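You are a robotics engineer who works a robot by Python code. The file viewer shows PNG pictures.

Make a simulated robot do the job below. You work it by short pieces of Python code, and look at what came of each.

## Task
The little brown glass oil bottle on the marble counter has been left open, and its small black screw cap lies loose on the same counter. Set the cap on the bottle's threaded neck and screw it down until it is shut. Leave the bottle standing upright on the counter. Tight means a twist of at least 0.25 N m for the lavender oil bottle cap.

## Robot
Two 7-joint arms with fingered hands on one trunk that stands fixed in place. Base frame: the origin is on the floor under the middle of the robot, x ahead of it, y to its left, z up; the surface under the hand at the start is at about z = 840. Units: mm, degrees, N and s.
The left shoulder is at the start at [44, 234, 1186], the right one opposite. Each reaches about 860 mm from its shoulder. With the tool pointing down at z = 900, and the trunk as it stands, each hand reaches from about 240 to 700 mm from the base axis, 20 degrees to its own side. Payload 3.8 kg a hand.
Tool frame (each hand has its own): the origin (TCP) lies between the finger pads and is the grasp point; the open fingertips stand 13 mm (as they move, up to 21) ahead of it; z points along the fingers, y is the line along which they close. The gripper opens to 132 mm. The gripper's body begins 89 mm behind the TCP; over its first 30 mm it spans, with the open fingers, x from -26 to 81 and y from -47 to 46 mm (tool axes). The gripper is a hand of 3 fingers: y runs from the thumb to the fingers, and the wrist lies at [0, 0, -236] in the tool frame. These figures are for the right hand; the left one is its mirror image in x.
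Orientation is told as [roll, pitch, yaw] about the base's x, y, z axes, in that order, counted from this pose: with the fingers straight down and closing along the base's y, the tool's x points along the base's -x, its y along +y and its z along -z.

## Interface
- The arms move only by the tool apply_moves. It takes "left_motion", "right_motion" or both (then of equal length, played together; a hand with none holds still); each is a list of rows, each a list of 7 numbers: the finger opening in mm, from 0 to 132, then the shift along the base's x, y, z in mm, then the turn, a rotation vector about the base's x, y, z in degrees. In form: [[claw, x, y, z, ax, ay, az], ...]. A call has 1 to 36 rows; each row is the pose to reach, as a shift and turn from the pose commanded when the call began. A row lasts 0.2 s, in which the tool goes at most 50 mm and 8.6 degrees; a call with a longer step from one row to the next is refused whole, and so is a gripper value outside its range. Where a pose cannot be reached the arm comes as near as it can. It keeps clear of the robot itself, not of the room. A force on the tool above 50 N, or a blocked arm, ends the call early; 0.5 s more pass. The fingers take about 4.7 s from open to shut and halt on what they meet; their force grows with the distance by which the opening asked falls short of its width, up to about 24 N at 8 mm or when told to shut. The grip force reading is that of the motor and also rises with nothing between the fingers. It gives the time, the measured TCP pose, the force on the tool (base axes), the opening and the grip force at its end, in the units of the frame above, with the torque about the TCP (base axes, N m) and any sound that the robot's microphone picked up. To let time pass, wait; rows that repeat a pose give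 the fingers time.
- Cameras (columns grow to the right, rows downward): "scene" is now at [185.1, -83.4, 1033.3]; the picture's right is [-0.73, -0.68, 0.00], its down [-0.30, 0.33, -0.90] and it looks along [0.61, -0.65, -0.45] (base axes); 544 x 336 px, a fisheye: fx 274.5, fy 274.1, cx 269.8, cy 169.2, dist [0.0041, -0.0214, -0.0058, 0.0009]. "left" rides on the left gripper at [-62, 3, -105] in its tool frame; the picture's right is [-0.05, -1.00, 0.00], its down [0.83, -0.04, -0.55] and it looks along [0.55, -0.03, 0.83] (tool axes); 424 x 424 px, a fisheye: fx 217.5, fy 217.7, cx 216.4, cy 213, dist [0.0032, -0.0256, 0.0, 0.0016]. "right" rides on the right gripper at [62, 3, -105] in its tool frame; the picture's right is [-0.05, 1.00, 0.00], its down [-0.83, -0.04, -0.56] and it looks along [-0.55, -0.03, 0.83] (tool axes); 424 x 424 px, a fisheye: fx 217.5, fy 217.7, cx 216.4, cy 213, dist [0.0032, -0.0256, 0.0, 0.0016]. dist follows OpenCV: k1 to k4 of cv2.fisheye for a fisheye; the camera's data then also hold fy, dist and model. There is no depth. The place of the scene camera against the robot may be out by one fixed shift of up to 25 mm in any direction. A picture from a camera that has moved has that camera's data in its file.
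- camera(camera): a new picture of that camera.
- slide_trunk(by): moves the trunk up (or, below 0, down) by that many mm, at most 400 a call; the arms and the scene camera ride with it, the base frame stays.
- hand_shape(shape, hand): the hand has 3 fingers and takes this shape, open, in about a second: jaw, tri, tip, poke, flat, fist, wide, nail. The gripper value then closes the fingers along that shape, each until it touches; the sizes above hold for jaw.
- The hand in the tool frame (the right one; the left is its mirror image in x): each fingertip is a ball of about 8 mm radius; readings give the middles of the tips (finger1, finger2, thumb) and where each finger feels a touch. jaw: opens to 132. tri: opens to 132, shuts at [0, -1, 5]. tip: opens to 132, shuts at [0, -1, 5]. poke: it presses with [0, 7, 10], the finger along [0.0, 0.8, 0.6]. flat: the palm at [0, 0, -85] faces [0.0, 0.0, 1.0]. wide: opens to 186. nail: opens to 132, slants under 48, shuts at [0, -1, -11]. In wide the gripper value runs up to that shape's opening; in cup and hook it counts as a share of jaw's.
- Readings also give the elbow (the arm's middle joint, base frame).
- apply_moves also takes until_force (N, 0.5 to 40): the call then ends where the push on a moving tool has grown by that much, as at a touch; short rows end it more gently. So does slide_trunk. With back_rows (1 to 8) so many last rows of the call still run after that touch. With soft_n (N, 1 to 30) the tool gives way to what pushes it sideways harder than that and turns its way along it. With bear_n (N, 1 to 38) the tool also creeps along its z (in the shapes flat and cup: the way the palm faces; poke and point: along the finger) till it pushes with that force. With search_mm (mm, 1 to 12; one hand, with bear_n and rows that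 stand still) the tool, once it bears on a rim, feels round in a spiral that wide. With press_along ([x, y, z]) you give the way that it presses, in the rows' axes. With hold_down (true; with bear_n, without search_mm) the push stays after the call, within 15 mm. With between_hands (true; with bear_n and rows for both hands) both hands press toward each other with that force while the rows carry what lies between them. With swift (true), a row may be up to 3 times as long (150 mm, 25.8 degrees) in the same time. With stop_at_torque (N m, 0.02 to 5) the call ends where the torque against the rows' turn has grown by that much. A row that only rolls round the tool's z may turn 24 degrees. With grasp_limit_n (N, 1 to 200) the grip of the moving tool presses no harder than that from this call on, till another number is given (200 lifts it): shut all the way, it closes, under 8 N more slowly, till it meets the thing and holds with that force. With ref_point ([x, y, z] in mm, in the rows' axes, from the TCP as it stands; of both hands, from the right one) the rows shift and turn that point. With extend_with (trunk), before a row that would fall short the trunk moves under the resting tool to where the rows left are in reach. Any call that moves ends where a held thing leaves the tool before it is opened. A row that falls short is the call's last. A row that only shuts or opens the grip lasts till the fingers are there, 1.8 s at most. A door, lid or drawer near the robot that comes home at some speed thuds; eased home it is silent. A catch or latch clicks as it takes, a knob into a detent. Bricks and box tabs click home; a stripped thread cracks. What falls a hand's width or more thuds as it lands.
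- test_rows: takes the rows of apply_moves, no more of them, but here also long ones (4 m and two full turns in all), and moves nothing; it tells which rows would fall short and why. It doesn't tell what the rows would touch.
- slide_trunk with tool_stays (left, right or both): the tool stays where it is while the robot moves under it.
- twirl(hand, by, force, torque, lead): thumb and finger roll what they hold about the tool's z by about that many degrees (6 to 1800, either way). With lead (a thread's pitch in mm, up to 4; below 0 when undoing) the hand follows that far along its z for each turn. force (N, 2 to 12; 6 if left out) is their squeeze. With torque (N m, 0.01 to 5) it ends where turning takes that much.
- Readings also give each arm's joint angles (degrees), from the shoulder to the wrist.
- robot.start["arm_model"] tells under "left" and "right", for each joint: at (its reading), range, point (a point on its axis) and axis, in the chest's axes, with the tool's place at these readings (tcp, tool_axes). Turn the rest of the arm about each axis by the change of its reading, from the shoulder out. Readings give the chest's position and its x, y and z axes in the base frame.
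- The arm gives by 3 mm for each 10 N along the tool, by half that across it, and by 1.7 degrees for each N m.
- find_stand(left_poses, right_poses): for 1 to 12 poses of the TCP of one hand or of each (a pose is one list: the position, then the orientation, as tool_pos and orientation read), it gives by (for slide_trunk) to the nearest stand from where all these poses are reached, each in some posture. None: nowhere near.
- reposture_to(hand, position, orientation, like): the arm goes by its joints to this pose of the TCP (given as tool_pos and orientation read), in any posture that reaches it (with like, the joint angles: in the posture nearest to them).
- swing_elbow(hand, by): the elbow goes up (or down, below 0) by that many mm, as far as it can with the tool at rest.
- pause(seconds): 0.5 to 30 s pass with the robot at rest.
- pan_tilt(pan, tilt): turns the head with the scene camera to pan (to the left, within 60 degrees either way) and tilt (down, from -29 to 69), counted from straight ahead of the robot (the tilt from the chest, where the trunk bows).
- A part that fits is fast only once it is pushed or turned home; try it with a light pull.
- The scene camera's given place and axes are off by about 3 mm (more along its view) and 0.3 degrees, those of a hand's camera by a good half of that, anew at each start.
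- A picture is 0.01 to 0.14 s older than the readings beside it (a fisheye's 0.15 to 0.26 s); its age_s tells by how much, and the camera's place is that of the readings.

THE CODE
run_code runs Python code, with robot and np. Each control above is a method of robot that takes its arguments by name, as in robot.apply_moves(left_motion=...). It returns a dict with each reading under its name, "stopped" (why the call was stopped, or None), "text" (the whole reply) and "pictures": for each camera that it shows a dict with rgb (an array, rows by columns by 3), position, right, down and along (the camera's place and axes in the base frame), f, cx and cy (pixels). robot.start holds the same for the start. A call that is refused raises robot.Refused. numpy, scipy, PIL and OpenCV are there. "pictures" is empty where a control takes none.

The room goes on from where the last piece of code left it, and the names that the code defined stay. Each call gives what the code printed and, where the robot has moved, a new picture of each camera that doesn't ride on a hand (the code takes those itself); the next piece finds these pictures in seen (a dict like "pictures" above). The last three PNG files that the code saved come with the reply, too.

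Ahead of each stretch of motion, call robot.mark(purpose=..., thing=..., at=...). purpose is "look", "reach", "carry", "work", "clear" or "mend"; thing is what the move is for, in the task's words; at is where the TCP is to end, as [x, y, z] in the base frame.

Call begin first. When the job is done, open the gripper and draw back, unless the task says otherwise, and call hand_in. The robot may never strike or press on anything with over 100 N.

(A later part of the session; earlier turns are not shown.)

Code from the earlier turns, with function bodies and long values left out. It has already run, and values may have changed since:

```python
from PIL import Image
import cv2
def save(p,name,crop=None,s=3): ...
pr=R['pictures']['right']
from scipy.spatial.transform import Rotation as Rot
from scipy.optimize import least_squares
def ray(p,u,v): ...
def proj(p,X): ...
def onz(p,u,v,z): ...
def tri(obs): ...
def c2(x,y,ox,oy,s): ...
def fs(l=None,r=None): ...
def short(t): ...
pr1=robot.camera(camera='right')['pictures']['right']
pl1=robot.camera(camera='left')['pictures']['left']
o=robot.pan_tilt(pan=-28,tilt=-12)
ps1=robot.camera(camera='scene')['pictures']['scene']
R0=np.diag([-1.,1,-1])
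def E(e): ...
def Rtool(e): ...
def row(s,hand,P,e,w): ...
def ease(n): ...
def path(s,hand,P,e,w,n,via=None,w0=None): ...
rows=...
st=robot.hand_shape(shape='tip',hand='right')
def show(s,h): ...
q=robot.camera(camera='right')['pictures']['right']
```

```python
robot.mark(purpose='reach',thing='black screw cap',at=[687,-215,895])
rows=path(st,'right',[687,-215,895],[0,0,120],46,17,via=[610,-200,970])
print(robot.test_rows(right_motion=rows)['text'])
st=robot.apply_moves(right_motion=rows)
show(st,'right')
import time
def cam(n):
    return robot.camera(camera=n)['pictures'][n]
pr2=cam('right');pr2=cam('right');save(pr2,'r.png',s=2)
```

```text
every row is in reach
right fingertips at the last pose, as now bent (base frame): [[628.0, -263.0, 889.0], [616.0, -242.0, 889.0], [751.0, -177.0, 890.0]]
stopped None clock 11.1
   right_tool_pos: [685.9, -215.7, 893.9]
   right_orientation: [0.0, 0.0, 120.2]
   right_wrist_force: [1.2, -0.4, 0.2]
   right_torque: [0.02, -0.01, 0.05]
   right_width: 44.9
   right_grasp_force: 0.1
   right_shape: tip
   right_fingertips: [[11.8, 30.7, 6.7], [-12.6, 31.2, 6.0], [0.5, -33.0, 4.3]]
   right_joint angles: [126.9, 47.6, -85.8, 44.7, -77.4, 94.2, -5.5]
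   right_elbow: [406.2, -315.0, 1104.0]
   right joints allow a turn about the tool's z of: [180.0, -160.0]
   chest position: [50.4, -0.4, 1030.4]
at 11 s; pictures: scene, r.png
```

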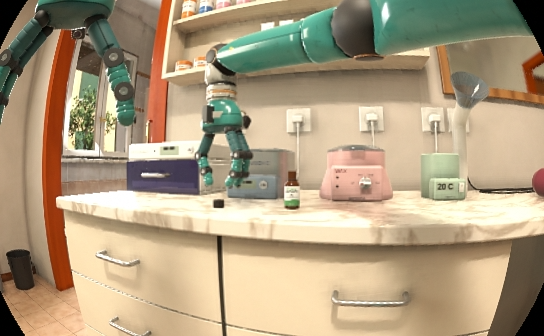

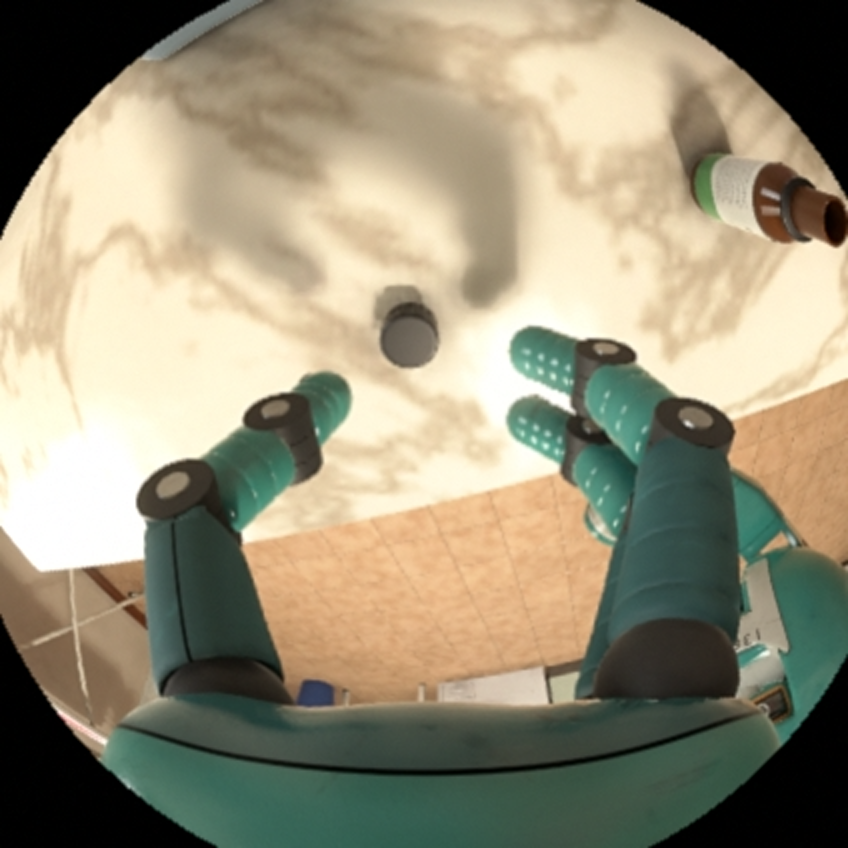

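```python
def circ(C,r,n=48,Rm=np.eye(3)):
    a=np.linspace(0,2*np.pi,n);return np.array(C)+r*np.stack([np.cos(a),np.sin(a),0*a],-1)@Rm.T
def over(p,name,crop,s,curves=(),pts=(),gamma=1):
    im=np.ascontiguousarray(p['rgb'][crop[1]:crop[3],crop[0]:crop[2]])
    im=(255*(im/255.)**gamma).astype(np.uint8)
    im=cv2.resize(im,None,fx=s,fy=s,interpolation=cv2.INTER_CUBIC)
    for c in curves:
        uv=(proj(p,c)-crop[:2]+.5)*s-.5
        cv2.polylines(im,[np.round(uv*16).astype(np.int32)],False,(255,0,0),1,cv2.LINE_AA,4)
    for X in pts:
        uv=((proj(p,X)-crop[:2]+.5)*s-.5)[0]
        cv2.drawMarker(im,(int(round(uv[0])),int(round(uv[1]))),(0,0,255),cv2.MARKER_CROSS,12,1)
    Image.fromarray(im).save(name)
def tips(s,h): return np.array(s[h+'_tool_pos'])+np.array(s[h+'_fingertips'])@Rtool(s[h+'_orientation']).T
def ball(p,C,r):
    d=np.array(C)-p['position'];d/=np.linalg.norm(d);a=np.cross(d,[1,0.3,0]);a/=np.linalg.norm(a)
    return circ(C,r,Rm=np.stack([a,np.cross(d,a),d],1))
print('cap mid',tri([(pr,*c2(686,441,240,225,10)),(pr2,*c2(409.5,335,0,0,2))]))
print('neck',tri([(pr,*c2(320,478,240,225,10)),(pr1,*c2(418,622,250,280,12)),(pr2,*c2(836,220,0,0,2))]))
C=onz(pr2,*c2(409.5,342,0,0,2),854);print(C)
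over(pr2,'a.png',(140,130,300,240),7,[circ(C,9.8),circ(C-[0,0,14],9.8)]+[ball(pr2,t,8) for t in tips(st,'right')],tips(st,'right'))
B=np.array([618,-331,840.])
over(pr2,'b.png',(335,60,424,135),11,[circ(B,14),circ(B+[0,0,43],14),circ(B+[0,0,69],7.5)])
```

```text
cap mid (array([ 693.79, -211.01,  842.96]), [array([0.35, 0.04]), array([ 0.32, -1.12])])
neck (array([ 615.47, -331.4 ,  908.26]), [array([-0.31,  0.03]), array([0.31, 0.03]), array([-0.14,  0.16])])
[ 693.85 -211.77  854.  ]
at 11 s; pictures: a.png, b.png
```

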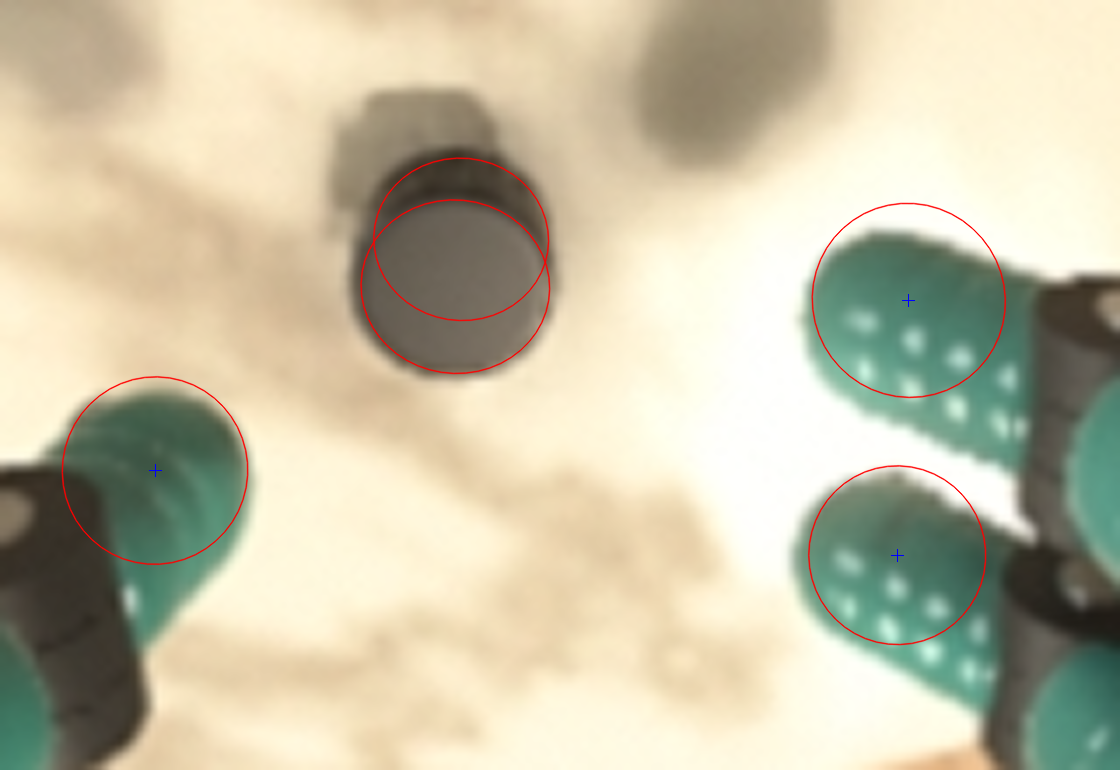

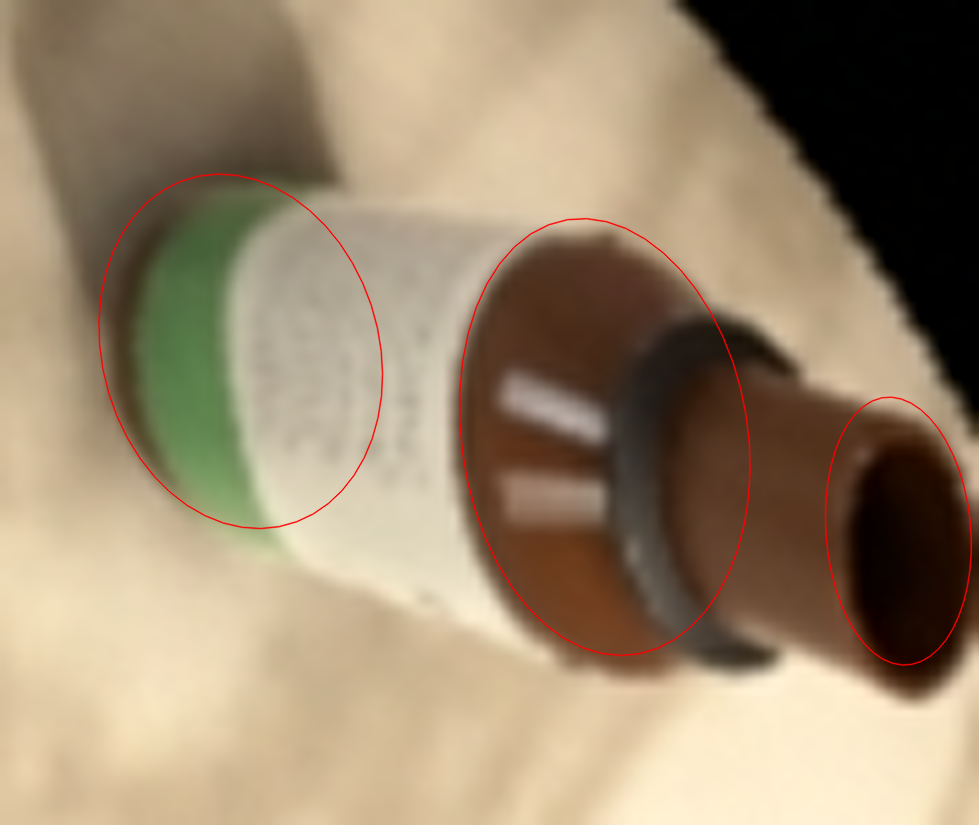

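```python
def ortho(p,x0,x1,y0,y1,z=840,res=1.):
    xs=np.arange(x0,x1,res);ys=np.arange(y0,y1,res)
    X,Y=np.meshgrid(xs,ys);uv=proj(p,np.stack([X.ravel(),Y.ravel(),np.full(X.size,z)],-1)).astype(np.float32)
    return cv2.remap(np.ascontiguousarray(p['rgb']),uv[:,0].reshape(X.shape),uv[:,1].reshape(X.shape),cv2.INTER_CUBIC)
box=(380,800,-520,-120)
ims=[ortho(p,*box) for p in (pr,pr1,pr2)]
Image.fromarray(np.hstack(ims)).resize((1890,600)).save('o.png')
def feat(im):
    g=np.log(im[...,2].astype(np.float32)+5)
    return cv2.GaussianBlur(g,(0,0),1.5)-cv2.GaussianBlur(g,(0,0),7)
def marble(im):
    r,g,b=[im[...,i].astype(int) for i in range(3)]
    return (r>130)&(r>=g-3)&(g>b)&(r-g<45)
def matches(pa,pb,box,h=18,sr=9,step=14,th=.8):
    A,Bm=ortho(pa,*box),ortho(pb,*box);fa,fb=feat(A),feat(Bm);m=marble(A)&marble(Bm);out=[]
    for j in range(h+sr,A.shape[0]-h-sr,step):
        for i in range(h+sr,A.shape[1]-h-sr,step):
            x,y=box[0]+i,box[2]+j
            dd=(x-430)*.73-(y+338)*.683
            if dd<35 or dd>230: continue
            if m[j-h-3:j+h+4,i-h-3:i+h+4].mean()<.995: continue
            r=cv2.matchTemplate(fb[j-h-sr:j+h+sr+1,i-h-sr:i+h+sr+1],fa[j-h:j+h+1,i-h:i+h+1],cv2.TM_CCOEFF_NORMED)
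            _,mx,_,(a,b)=cv2.minMaxLoc(r)
            if mx<th or a in(0,2*sr) or b in(0,2*sr): continue
            gx=np.array([r[b,a+1]-r[b,a-1],r[b+1,a]-r[b-1,a]])/2
            xy=(r[b+1,a+1]+r[b-1,a-1]-r[b+1,a-1]-r[b-1,a+1])/4
            H=np.array([[r[b,a+1]+r[b,a-1]-2*mx,xy],[xy,r[b+1,a]+r[b-1,a]-2*mx]])
            if np.linalg.eigvalsh(-H)[0]<.015: continue
            d=np.array([a-sr,b-sr])-np.linalg.solve(H,gx)
            out.append((proj(pa,[x,y,840])[0],proj(pb,[x+d[0],y+d[1],840])[0],x,y,d))
    return out
M={}
pics=[pr,pr1,pr2]
for a,b in ((0,1),(0,2),(1,2)):
    M[a,b]=matches(pics[a],pics[b],(250,800,-700,-120))
    print(a,b,len(M[a,b]),np.median([m[4] for m in M[a,b]],0) if M[a,b] else None)
for m in M[0,2]: print(m[2:])
def fix(p,c):
    A=np.stack([p['right'],p['down'],p['along']],1);q=dict(p)
    q['position']=np.array(p['position'])+A@c[:3]
    A2=A@Rot.from_rotvec(c[3:6],degrees=True).as_matrix()
    q['right'],q['down'],q['along']=A2.T;return q
def res(x):
    r=[x[:3]/1.7,x[3:6]/.2,x[7:]/.4]
    ff=[fix(p,x) for p in pics]
    for i,f in enumerate(ff): f['position']=f['position']+x[7+3*i:10+3*i]
    for (a,b),ms in M.items():
        for m in ms: r.append((onz(ff[a],*m[0],x[6])-onz(ff[b],*m[1],x[6]))[:2]/.7)
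    return np.concatenate(r)
x0=np.zeros(7+9);x0[6]=840
s=least_squares(res,x0,loss='soft_l1');print(s.x,np.sqrt(np.diag(np.linalg.inv(s.jac.T@s.jac))))
```

```text
0 1 239 [-0.38 -0.35]
0 2 15 [4.06 1.95]
1 2 5 [4.94 3.48]
(515, -323, array([4.3 , 4.14]))
(557, -309, array([3.66, 3.36]))
(571, -309, array([3.73, 2.83]))
(557, -295, array([3.68, 1.96]))
(571, -295, array([3.88, 1.84]))
(585, -295, array([4.01, 1.86]))
(599, -295, array([4.11, 1.9 ]))
(613, -295, array([4.65, 2.11]))
(739, -295, array([5.94, 2.97]))
(557, -281, array([3.59, 1.08]))
(571, -281, array([3.93, 1.9 ]))
(585, -281, array([4.06, 1.91]))
(599, -281, array([4.12, 1.89]))
(613, -281, array([4.26, 1.95]))
(627, -281, array([4.44, 2.07]))
[  1.17  -0.34  -0.21  -0.23  -0.01  -0.08 839.09  -0.1   -0.19  -0.04
   0.11   0.23   0.12  -0.01  -0.03  -0.08] [1.04 1.27 1.54 0.07 0.12 0.17 1.98 0.31 0.35 0.38 0.31 0.35 0.35 0.4
 0.4  0.39]
at 11 s; pictures: o.png
```

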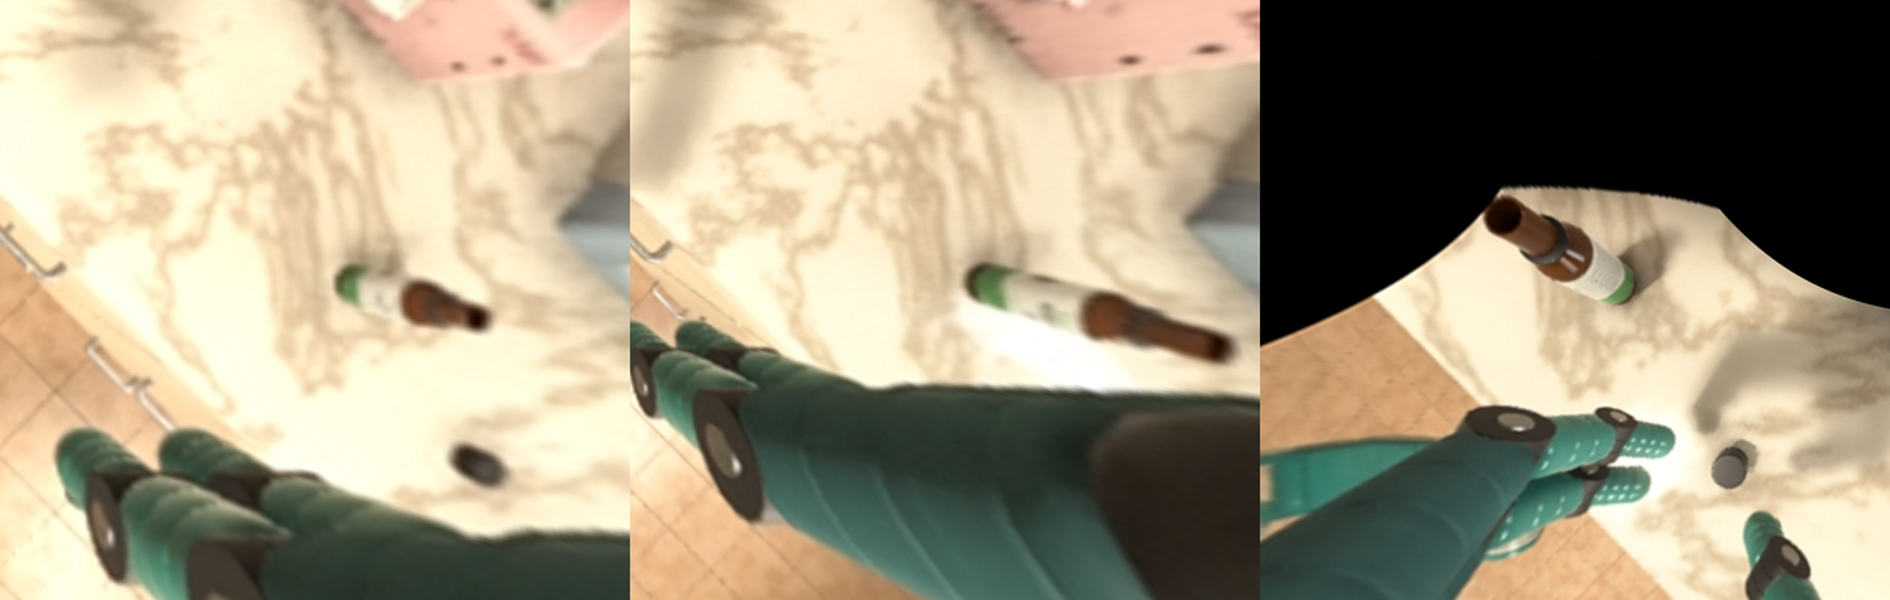

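```python
cr=np.array([1.0,-0.6,-0.2,-0.23,0,-0.08])
f2=fix(pr2,cr)
C=onz(f2,*c2(409.5,342,0,0,2),853.5);print(C)
print('neck',tri([(fix(pr,cr),*c2(320,478,240,225,10)),(fix(pr1,cr),*c2(418,622,250,280,12)),(f2,*c2(910,558,335,60,11))]))
eR=[0,0,120]
G=C-Rtool(eR)@[0,1,0]
robot.mark(purpose='reach',thing='black screw cap',at=[G[0],G[1],855])
rows=[row(st,'right',[G[0],G[1],z],eR,46) for z in (880,868,860,855.5)]
rows[0][1]*=.7;rows[0][2]*=.7
st=robot.apply_moves(right_motion=rows,until_force=4)
show(st,'right')
pr3=cam('right');pr3=cam('right')
f3=fix(pr3,cr)
over(f3,'a.png',(140,140,300,260),7,[circ(C,10.4),circ(C-[0,0,14],10.4)]+[ball(f3,t,8) for t in tips(st,'right')],tips(st,'right'))
save(cam('scene'),'s.png',(180,160,260,220),12)
```

```text
[ 692.92 -211.99  853.5 ]
neck (array([ 616.18, -330.28,  909.11]), [array([-0.35,  0.05]), array([0.1 , 0.14]), array([-0.37,  0.8 ])])
stopped None clock 13.1
   right_tool_pos: [693.8, -212.0, 856.2]
   right_orientation: [0.1, -0.1, 120.1]
   right_wrist_force: [0.5, 0.3, 1.0]
   right_torque: [0.01, 0.0, -0.02]
   right_width: 44.9
   right_grasp_force: 0.1
   right_shape: tip
   right_fingertips: [[11.8, 30.7, 6.7], [-12.6, 31.2, 6.0], [0.5, -33.0, 4.3]]
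   right_joint angles: [123.5, 45.5, -86.0, 42.7, -78.2, 90.8, -6.2]
   right_elbow: [411.7, -307.1, 1083.2]
   right joints allow a turn about the tool's z of: [180.0, -160.0]
   chest position: [50.5, -0.4, 1030.4]
at 13 s; pictures: scene, a.png, s.png
```

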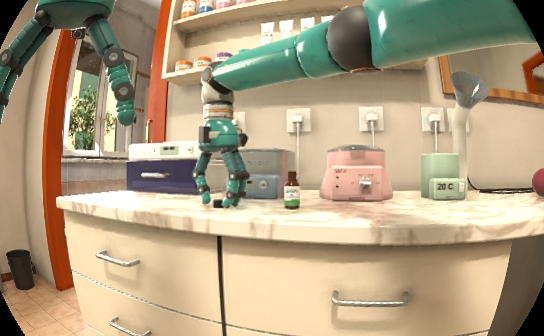

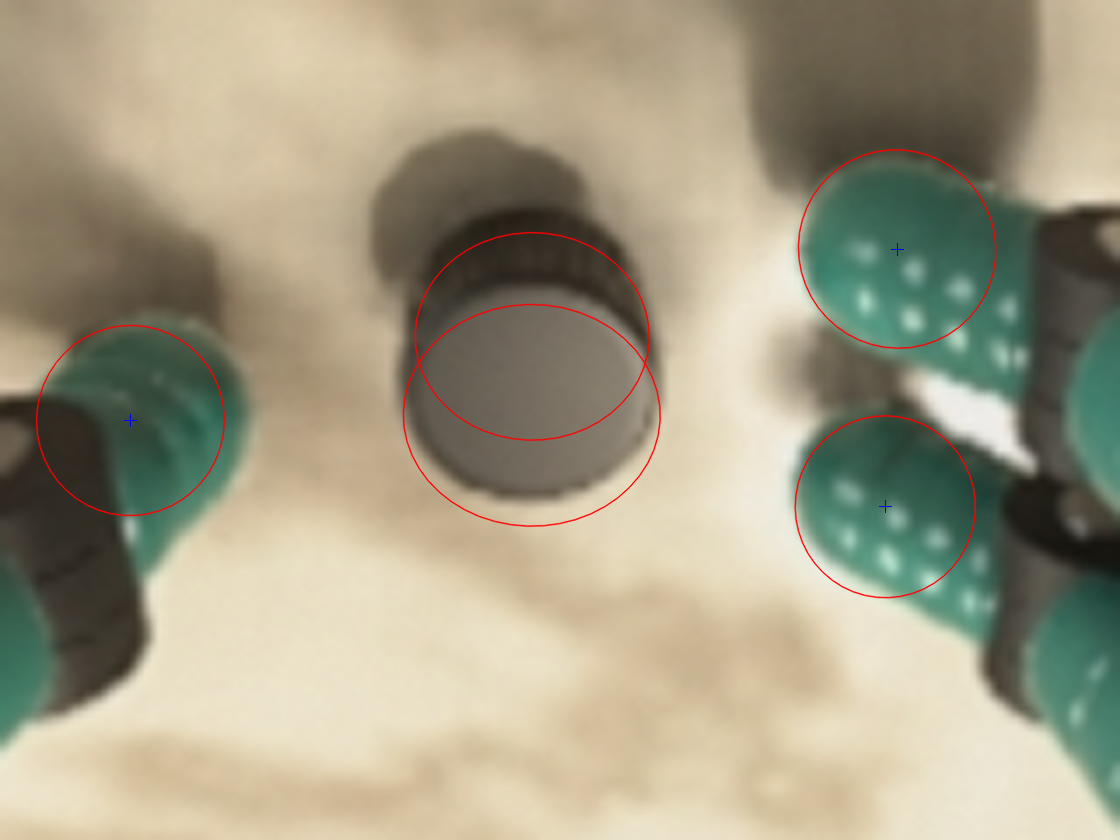

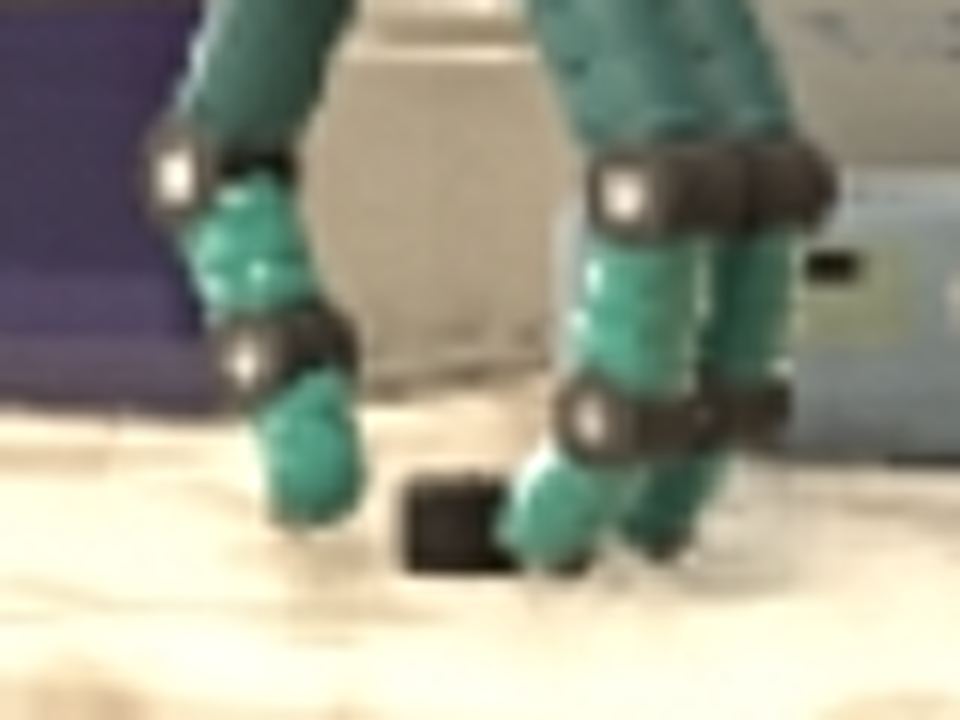

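```python
pics=[pr,pr1,pr2,pr3]
for a,b in ((0,3),(1,3),(2,3),(0,2)):
    M[a,b]=matches(pics[a],pics[b],(450,850,-450,-60),h=12 if a==2 else 16,step=10,th=.8)
    print(a,b,len(M[a,b]),np.median([m[4] for m in M[a,b]],0) if M[a,b] else None)
def fixall(x):
    ff=[]
    for i,p in enumerate(pics):
        f=fix(p,np.r_[x[:3],x[3:6]+x[10+6*i:13+6*i]]);f['position']=f['position']+x[7+6*i:10+6*i];ff.append(f)
    return ff
def res(x):
    r=[x[:3]/1.7,x[3:6]/.2,(x[7:].reshape(-1,6)/[.4,.4,.4,.08,.08,.08]).ravel()]
    ff=fixall(x)
    for (a,b),ms in M.items():
        for m in ms[::(4 if len(ms)>150 else 1)]: r.append((onz(ff[a],*m[0],x[6])-onz(ff[b],*m[1],x[6]))[:2]/.5)
    return np.concatenate(r)
x0=np.zeros(7+6*len(pics));x0[6]=840
s=least_squares(res,x0,loss='soft_l1');print(s.x[:7],s.x[7:].reshape(-1,6),np.sqrt(np.diag(np.linalg.inv(s.jac.T@s.jac)))[:7])
ff=fixall(s.x)
print(tri([(ff[2],*c2(455,285,140,130,7)),(ff[3],*c2(531,390,140,140,7))]))
print(pr2['position'],pr3['position'],pr2['along']*100,pr3['along']*100)
save(pr3,'r.png',s=2)
```

```text
0 3 24 [7.85 2.63]
1 3 0 None
2 3 98 [1.69 0.11]
0 2 40 [4.05 1.93]
[  0.51  -0.3   -0.18  -0.19   0.06  -0.   838.82] [[-0.1  -0.07 -0.08 -0.06 -0.04  0.  ]
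 [ 0.1   0.09  0.07 -0.05  0.04 -0.03]
 [ 0.15 -0.23 -1.26  0.01  0.    0.11]
 [-0.15  0.2   2.59  0.09  0.01 -0.04]] [1.07 1.3  1.54 0.11 0.12 0.16 2.08]
(array([ 693.48, -212.55,  852.98]), [array([-0.12,  0.05]), array([ 0.15, -0.08])])
[ 714.3 -269.8 1000.5] [ 721.7 -266.8  959.8] [-25.53  49.3  -83.17] [-25.48  49.48 -83.08]
at 13 s; pictures: r.png
```

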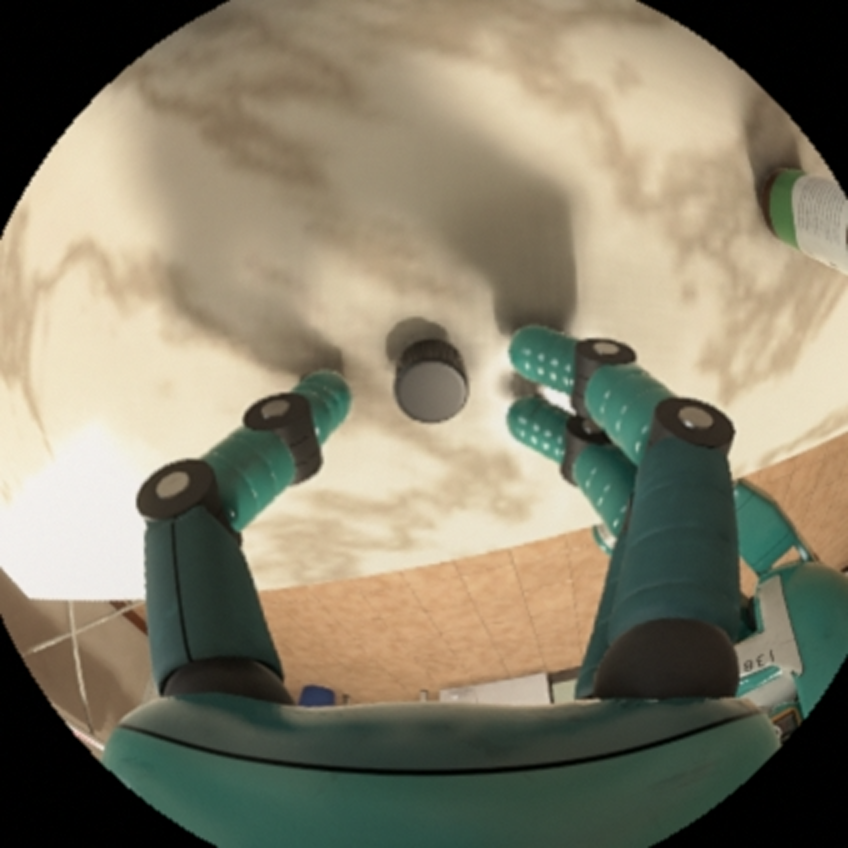

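```python
poses=[([347.8,-425.1,1076.1],[0.1,-.1,0]),([348.9,-425.3,948.2],[.1,0,-.1]),([685.9,-215.7,893.9],[0,0,120.2]),(st['right_tool_pos'],st['right_orientation'])]
for p,(P,e) in zip(pics,poses):
    Rm=Rtool(e);print(Rm.T@(p['position']-np.array(P)),Rm.T@p['along']*100,Rm.T@p['right']*100)
for i in range(3):
    q=cam('right');print(q['position'],np.abs(q['rgb'].astype(float)-pr3['rgb']).mean())
Rm=Rtool(st['right_orientation'])
print(Rm.T@(np.array([693.48,-212.55,852.98])-ff[3]['position'])+[62,3.5,-105])
over(f3,'a.png',(140,140,300,260),7,[circ(C,10.4)])
q3=fix(q,cr);over(q3,'b.png',(140,140,300,260),7,[circ(C,10.4)])
```

```text
[  61.11    2.89 -106.6 ] [-55.35  -3.01  83.22] [-5.2  99.86  0.15]
[  62.6     1.67 -104.2 ] [-55.38  -2.66  83.22] [-5.21 99.86 -0.28]
[  61.04    2.67 -106.6 ] [-55.45  -2.73  83.17] [-5.22 99.86 -0.19]
[  61.22    3.53 -103.7 ] [-55.44  -2.92  83.17] [-5.23 99.86  0.01]
[ 721.7 -266.8  959.8] 10.114822519876586
[ 721.7 -266.8  959.8] 10.94814843657292
[ 721.7 -266.8  959.8] 6.306807731102409
[ 1.04 -0.04  4.5 ]
at 13 s; pictures: a.png, b.png
```

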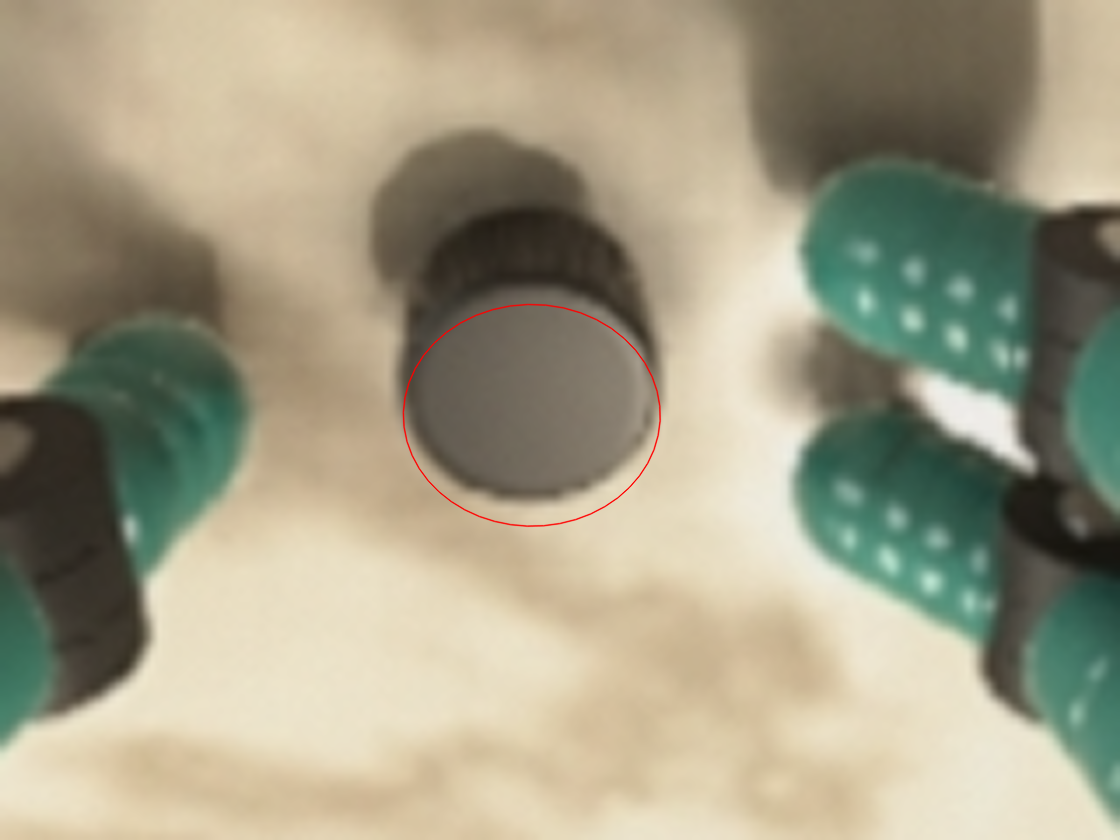

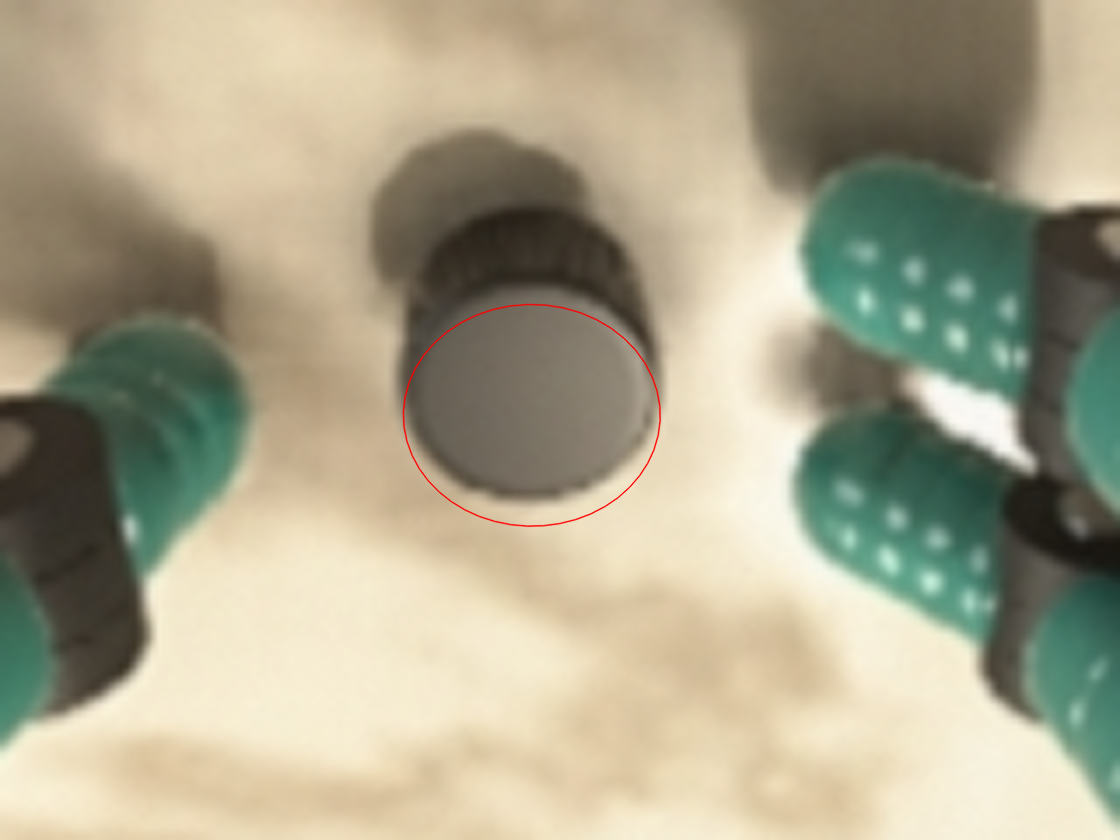

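```python
dx=Rtool(eR)@[0.7,-0.5,0]
robot.mark(purpose='reach',thing='black screw cap',at=[694,-212,852])
st=robot.apply_moves(right_motion=[[46,dx[0],dx[1],-d,0,0,0] for d in (1.6,2.8,3.8)],until_force=2.5)
show(st,'right')
pr4=cam('right');pr4=cam('right');print(pr4['position'])
over(pr4,'a.png',(140,140,300,260),7)
save(cam('scene'),'s.png',(180,160,260,220),12)
```

```text
stopped stopped in row 2 (right hand): the force on the tool changed by as much as was asked; the commanded pose now lies on the row's line, as far along as the tool got clock 14.1
   right_tool_pos: [694.5, -212.2, 853.7]
   right_orientation: [0.1, -0.1, 120.1]
   right_wrist_force: [-0.3, -0.9, -0.5]
   right_torque: [0.01, -0.02, 0.01]
   right_width: 45.6
   right_grasp_force: 0.0
   right_shape: tip
   right_fingertips: [[11.8, 30.7, 6.7], [-12.6, 31.2, 6.0], [0.5, -33.0, 4.3]]
   right_joint angles: [123.5, 45.3, -86.0, 42.2, -78.2, 90.8, -6.4]
   right_elbow: [410.7, -307.4, 1081.1]
   right joints allow a turn about the tool's z of: [180.0, -160.0]
   chest position: [50.4, -0.4, 1030.4]
   stopped in row 2 (right hand): the force on the tool changed by as much as was asked; the commanded pose now lies on the row's line, as far along as the tool got
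[ 722.8 -267.1  960.5]
at 14 s; pictures: scene, a.png, s.png
```

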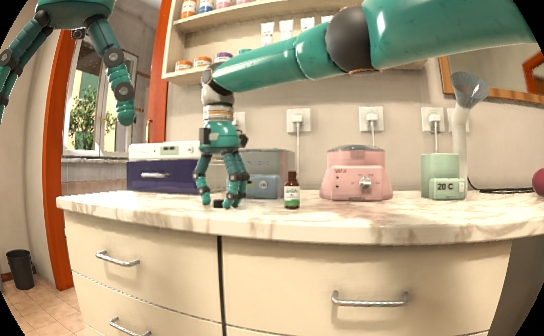

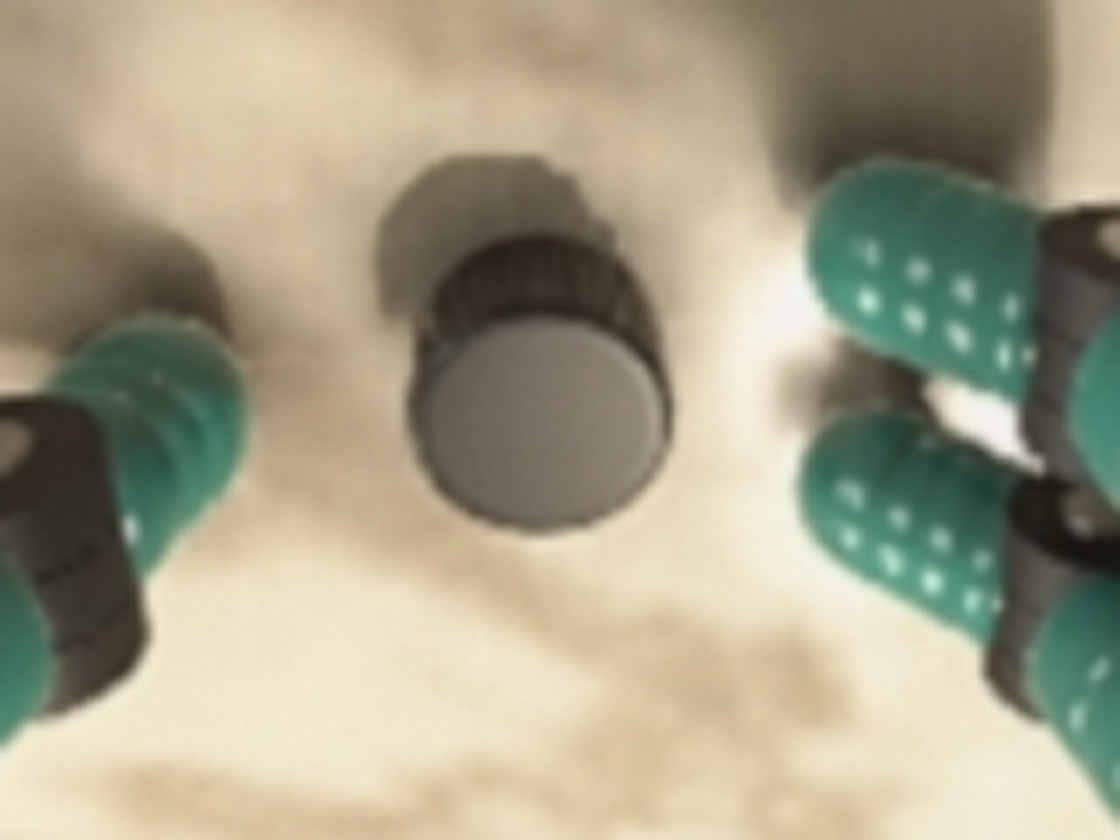

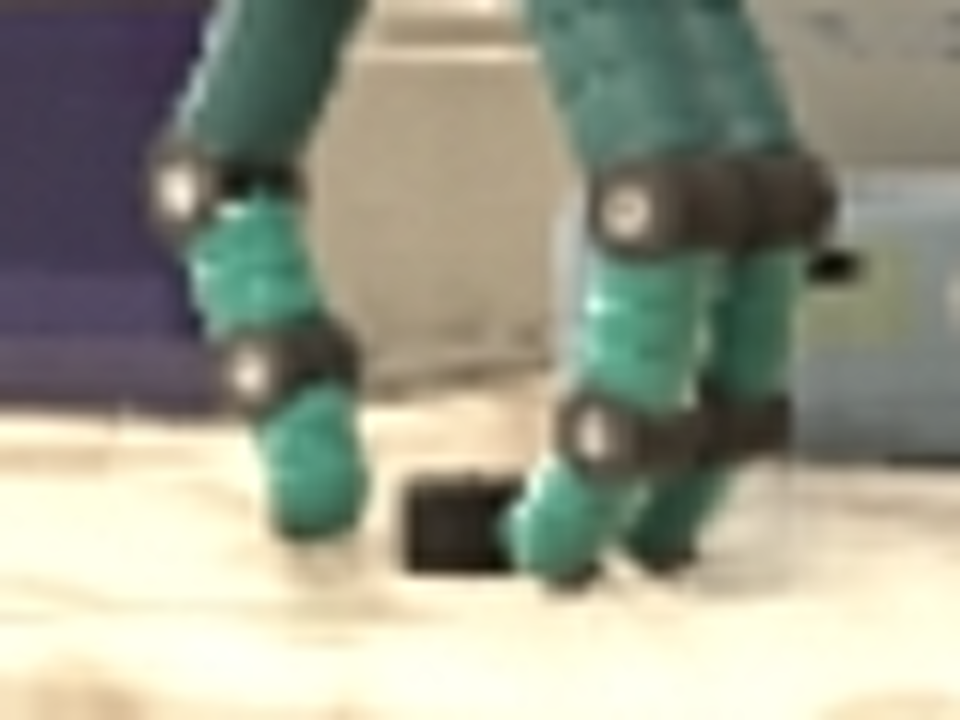

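```python
robot.mark(purpose='reach',thing='black screw cap',at=[694,-212,854])
st=robot.apply_moves(right_motion=[[0,0,0,0.2,0,0,0]],grasp_limit_n=12)
show(st,'right')
pr5=cam('right');pr5=cam('right');print(pr5['position'])
over(pr5,'a.png',(140,140,300,260),7)
save(cam('scene'),'s.png',(180,160,260,220),12)
```

```text
stopped None clock 16.1
   right_tool_pos: [695.4, -210.2, 855.3]
   right_orientation: [0.0, -0.1, 120.1]
   right_wrist_force: [0.4, -0.2, 0.4]
   right_torque: [-0.06, 0.0, -0.02]
   right_width: 14.0
   right_grasp_force: 11.8
   right_shape: tip
   right_fingertips: [[11.6, 13.2, 5.4], [-12.1, 13.2, 4.6], [0.0, -15.7, 2.4]]
   right_touch: [[8.5, 8.8, 4.3], [-8.2, 9.2, 5.4], [-0.9, -9.3, 3.8]]
   right_joint angles: [123.5, 45.1, -86.0, 42.0, -78.2, 90.8, -6.5]
   right_elbow: [407.1, -301.6, 1078.1]
   right joints allow a turn about the tool's z of: [180.0, -160.0]
   chest position: [50.5, -0.4, 1030.4]
[ 723.4 -265.5  958.8]
at 16 s; pictures: scene, a.png, s.png
```

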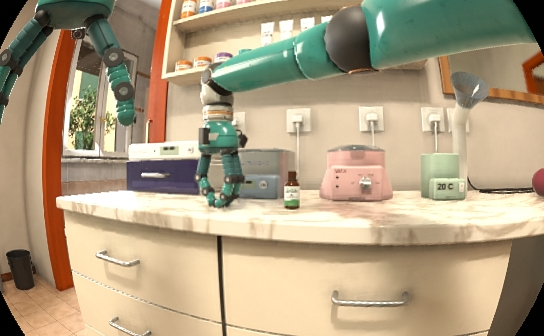

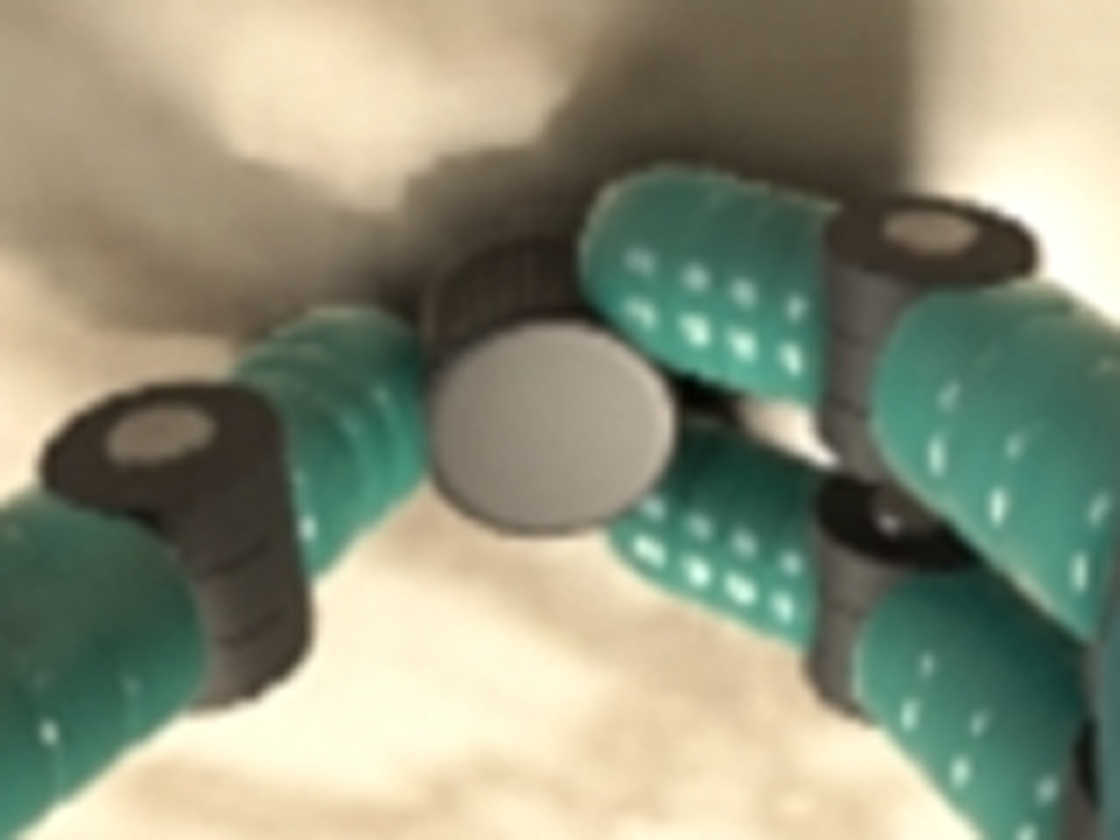

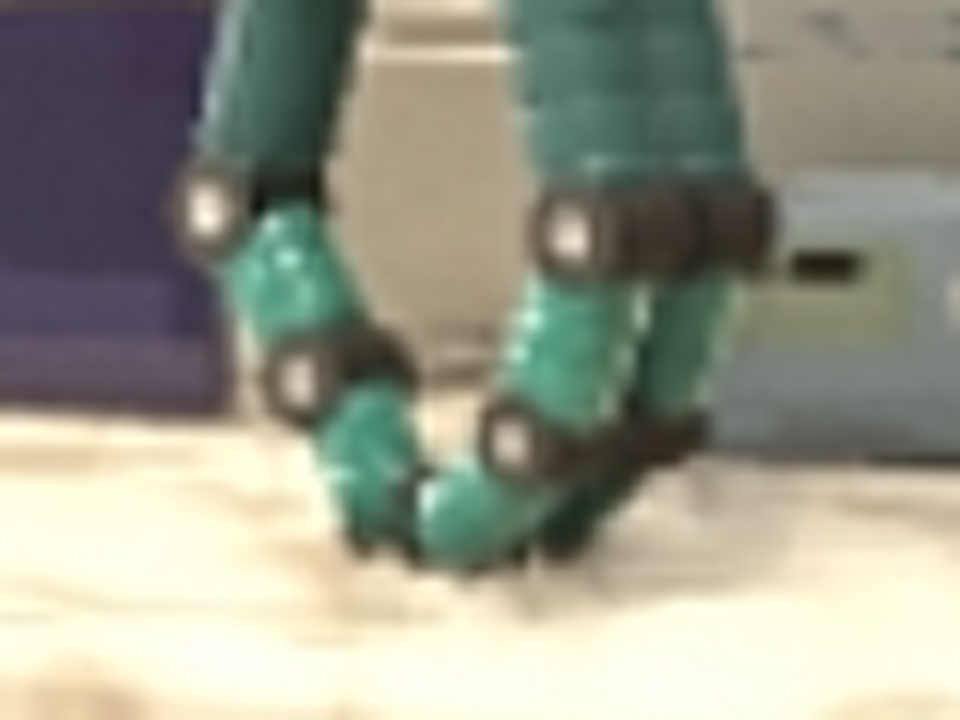

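```python
B=np.array([616.5,-330.3])
eL=[0,-80,-62];zt=Rtool(eL)[:,2]
GL=np.array([*B,864.5])-3*zt
n=17
lrows=path(st,'left',GL-65*zt,eL,66,n,via=[505,-110,935])
rrows=path(st,'right',[*(B-(Rtool(eR)@[0,1.5,0])[:2]),952],eR,0,n,via=[694,-212,965])
for r in rrows: r[4:]=[0,0,0]
t=robot.test_rows(left_motion=lrows+[row(st,'left',GL,eL,66)],right_motion=rrows+[rrows[-1]])['text'];print(t)
if 'short' not in t:
    robot.mark(purpose='carry',thing='black screw cap',at=[618,-330,952])
    st=robot.apply_moves(left_motion=lrows,right_motion=rrows)
    print(st['text'])
    pr6=cam('right');pr6=cam('right');pl6=cam('left')
    save(pr6,'r.png',s=2);save(pl6,'l.png',s=2);st6=st
```

```text
every row is in reach
left fingertips at the last pose, as now bent (base frame): [[682.0, -299.0, 876.0], [680.0, -295.0, 852.0], [549.0, -366.0, 864.0]]
right fingertips at the last pose, as now bent (base frame): [[612.0, -348.0, 947.0], [600.0, -327.0, 947.0], [630.0, -323.0, 949.0]]
clock: 20.0
left_tool_pos: [585.2, -269.7, 875.8]
left_orientation: [-0.7, -79.9, -61.2]
left_wrist_force: [0.5, -0.4, 0.0]
left_torque: [-0.04, 0.02, 0.0]
left_width: 65.9
left_grasp_force: 0.1
left_shape: jaw
left_fingertips: [[-11.9, 41.3, 4.9], [12.4, 41.8, 6.2], [-0.1, -42.6, 4.4]]
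left_joint angles: [95.9, 22.1, -64.4, 85.3, -164.2, 23.1, -38.8]
left_elbow: [394.9, 222.8, 904.7]
right_tool_pos: [617.6, -330.2, 951.7]
right_orientation: [0.0, -0.1, 120.1]
right_wrist_force: [-0.4, 0.9, -0.4]
right_torque: [-0.01, -0.03, 0.01]
right_width: 13.9
right_grasp_force: 11.6
right_shape: tip
right_fingertips: [[11.6, 13.2, 5.4], [-12.1, 13.2, 4.6], [0.0, -15.7, 2.4]]
right_touch: [[8.0, 8.7, 3.2], [-8.0, 9.0, 4.7], [-0.9, -9.5, 3.5]]
right_joint angles: [128.8, 71.6, -83.0, 67.1, -76.5, 99.7, -5.3]
right_elbow: [341.1, -427.6, 1128.9]
left joints allow a turn about the tool's z of: [130.0, -300.0]
right joints allow a turn about the tool's z of: [180.0, -160.0]
trunk travel left (down, up): [-331.0, 150.0]
chest position: [50.4, -0.5, 1030.6]
chest axes: [[0.8619, 0.0, -0.5071], [0.0, 1.0, 0.0001], [0.5071, -0.0001, 0.8619]]
head pan, tilt: [-28.1, 0.0]
at 20 s; pictures: scene, r.png, l.png
```

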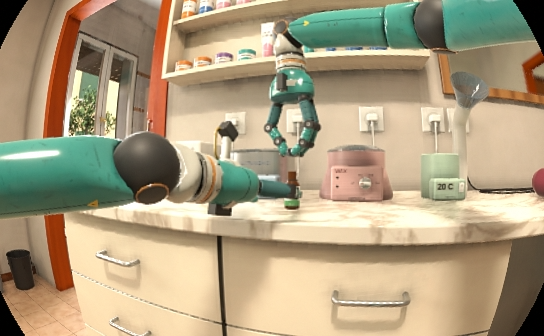

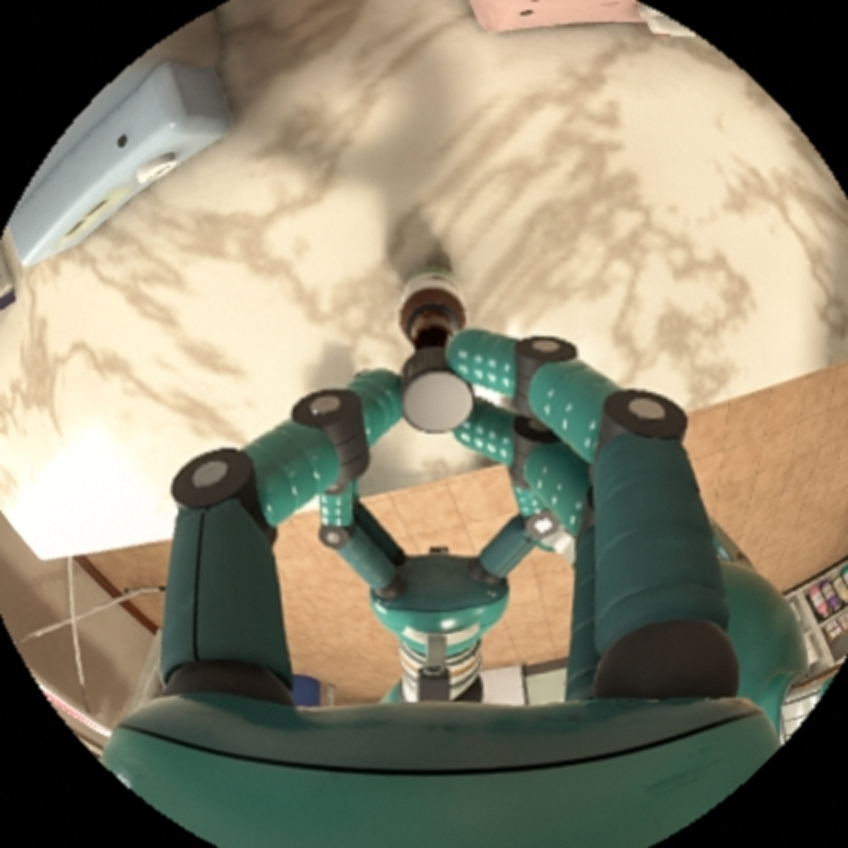

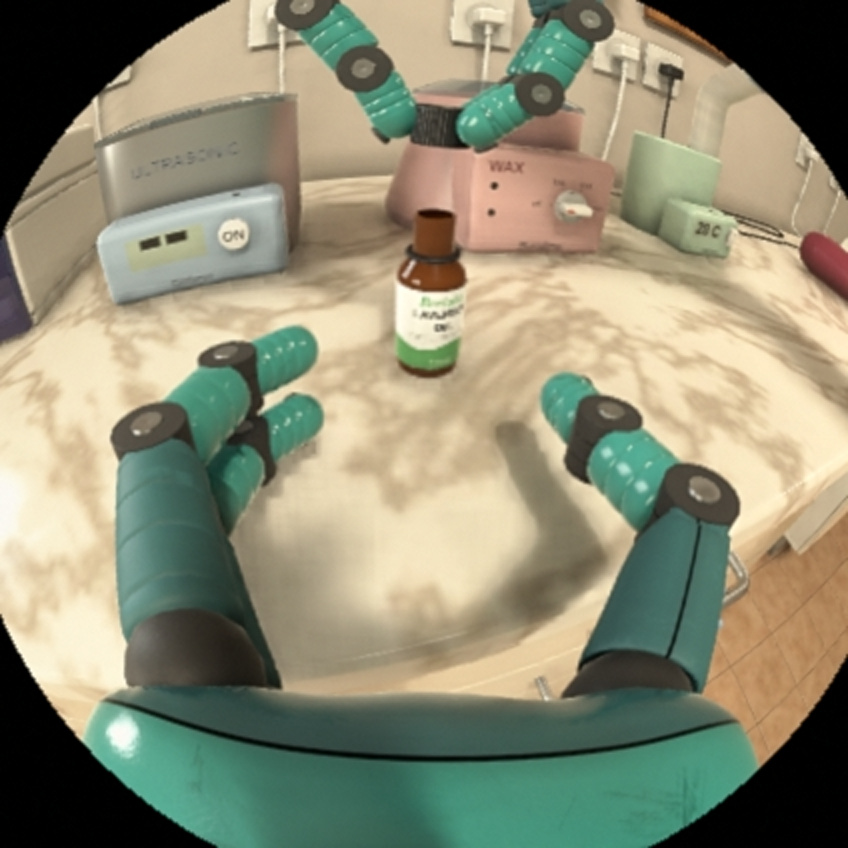

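```python
ps6=cam('scene');print(ps6['position'])
save(ps6,'s.png',(170,50,340,240),6)
save(ps1,'s1.png',(400,0,510,165),6)
over(pr6,'a.png',(150,220,300,360),7)
```

```text
[190.6 -54.2 930.2]
at 20 s; pictures: s.png, s1.png, a.png
```

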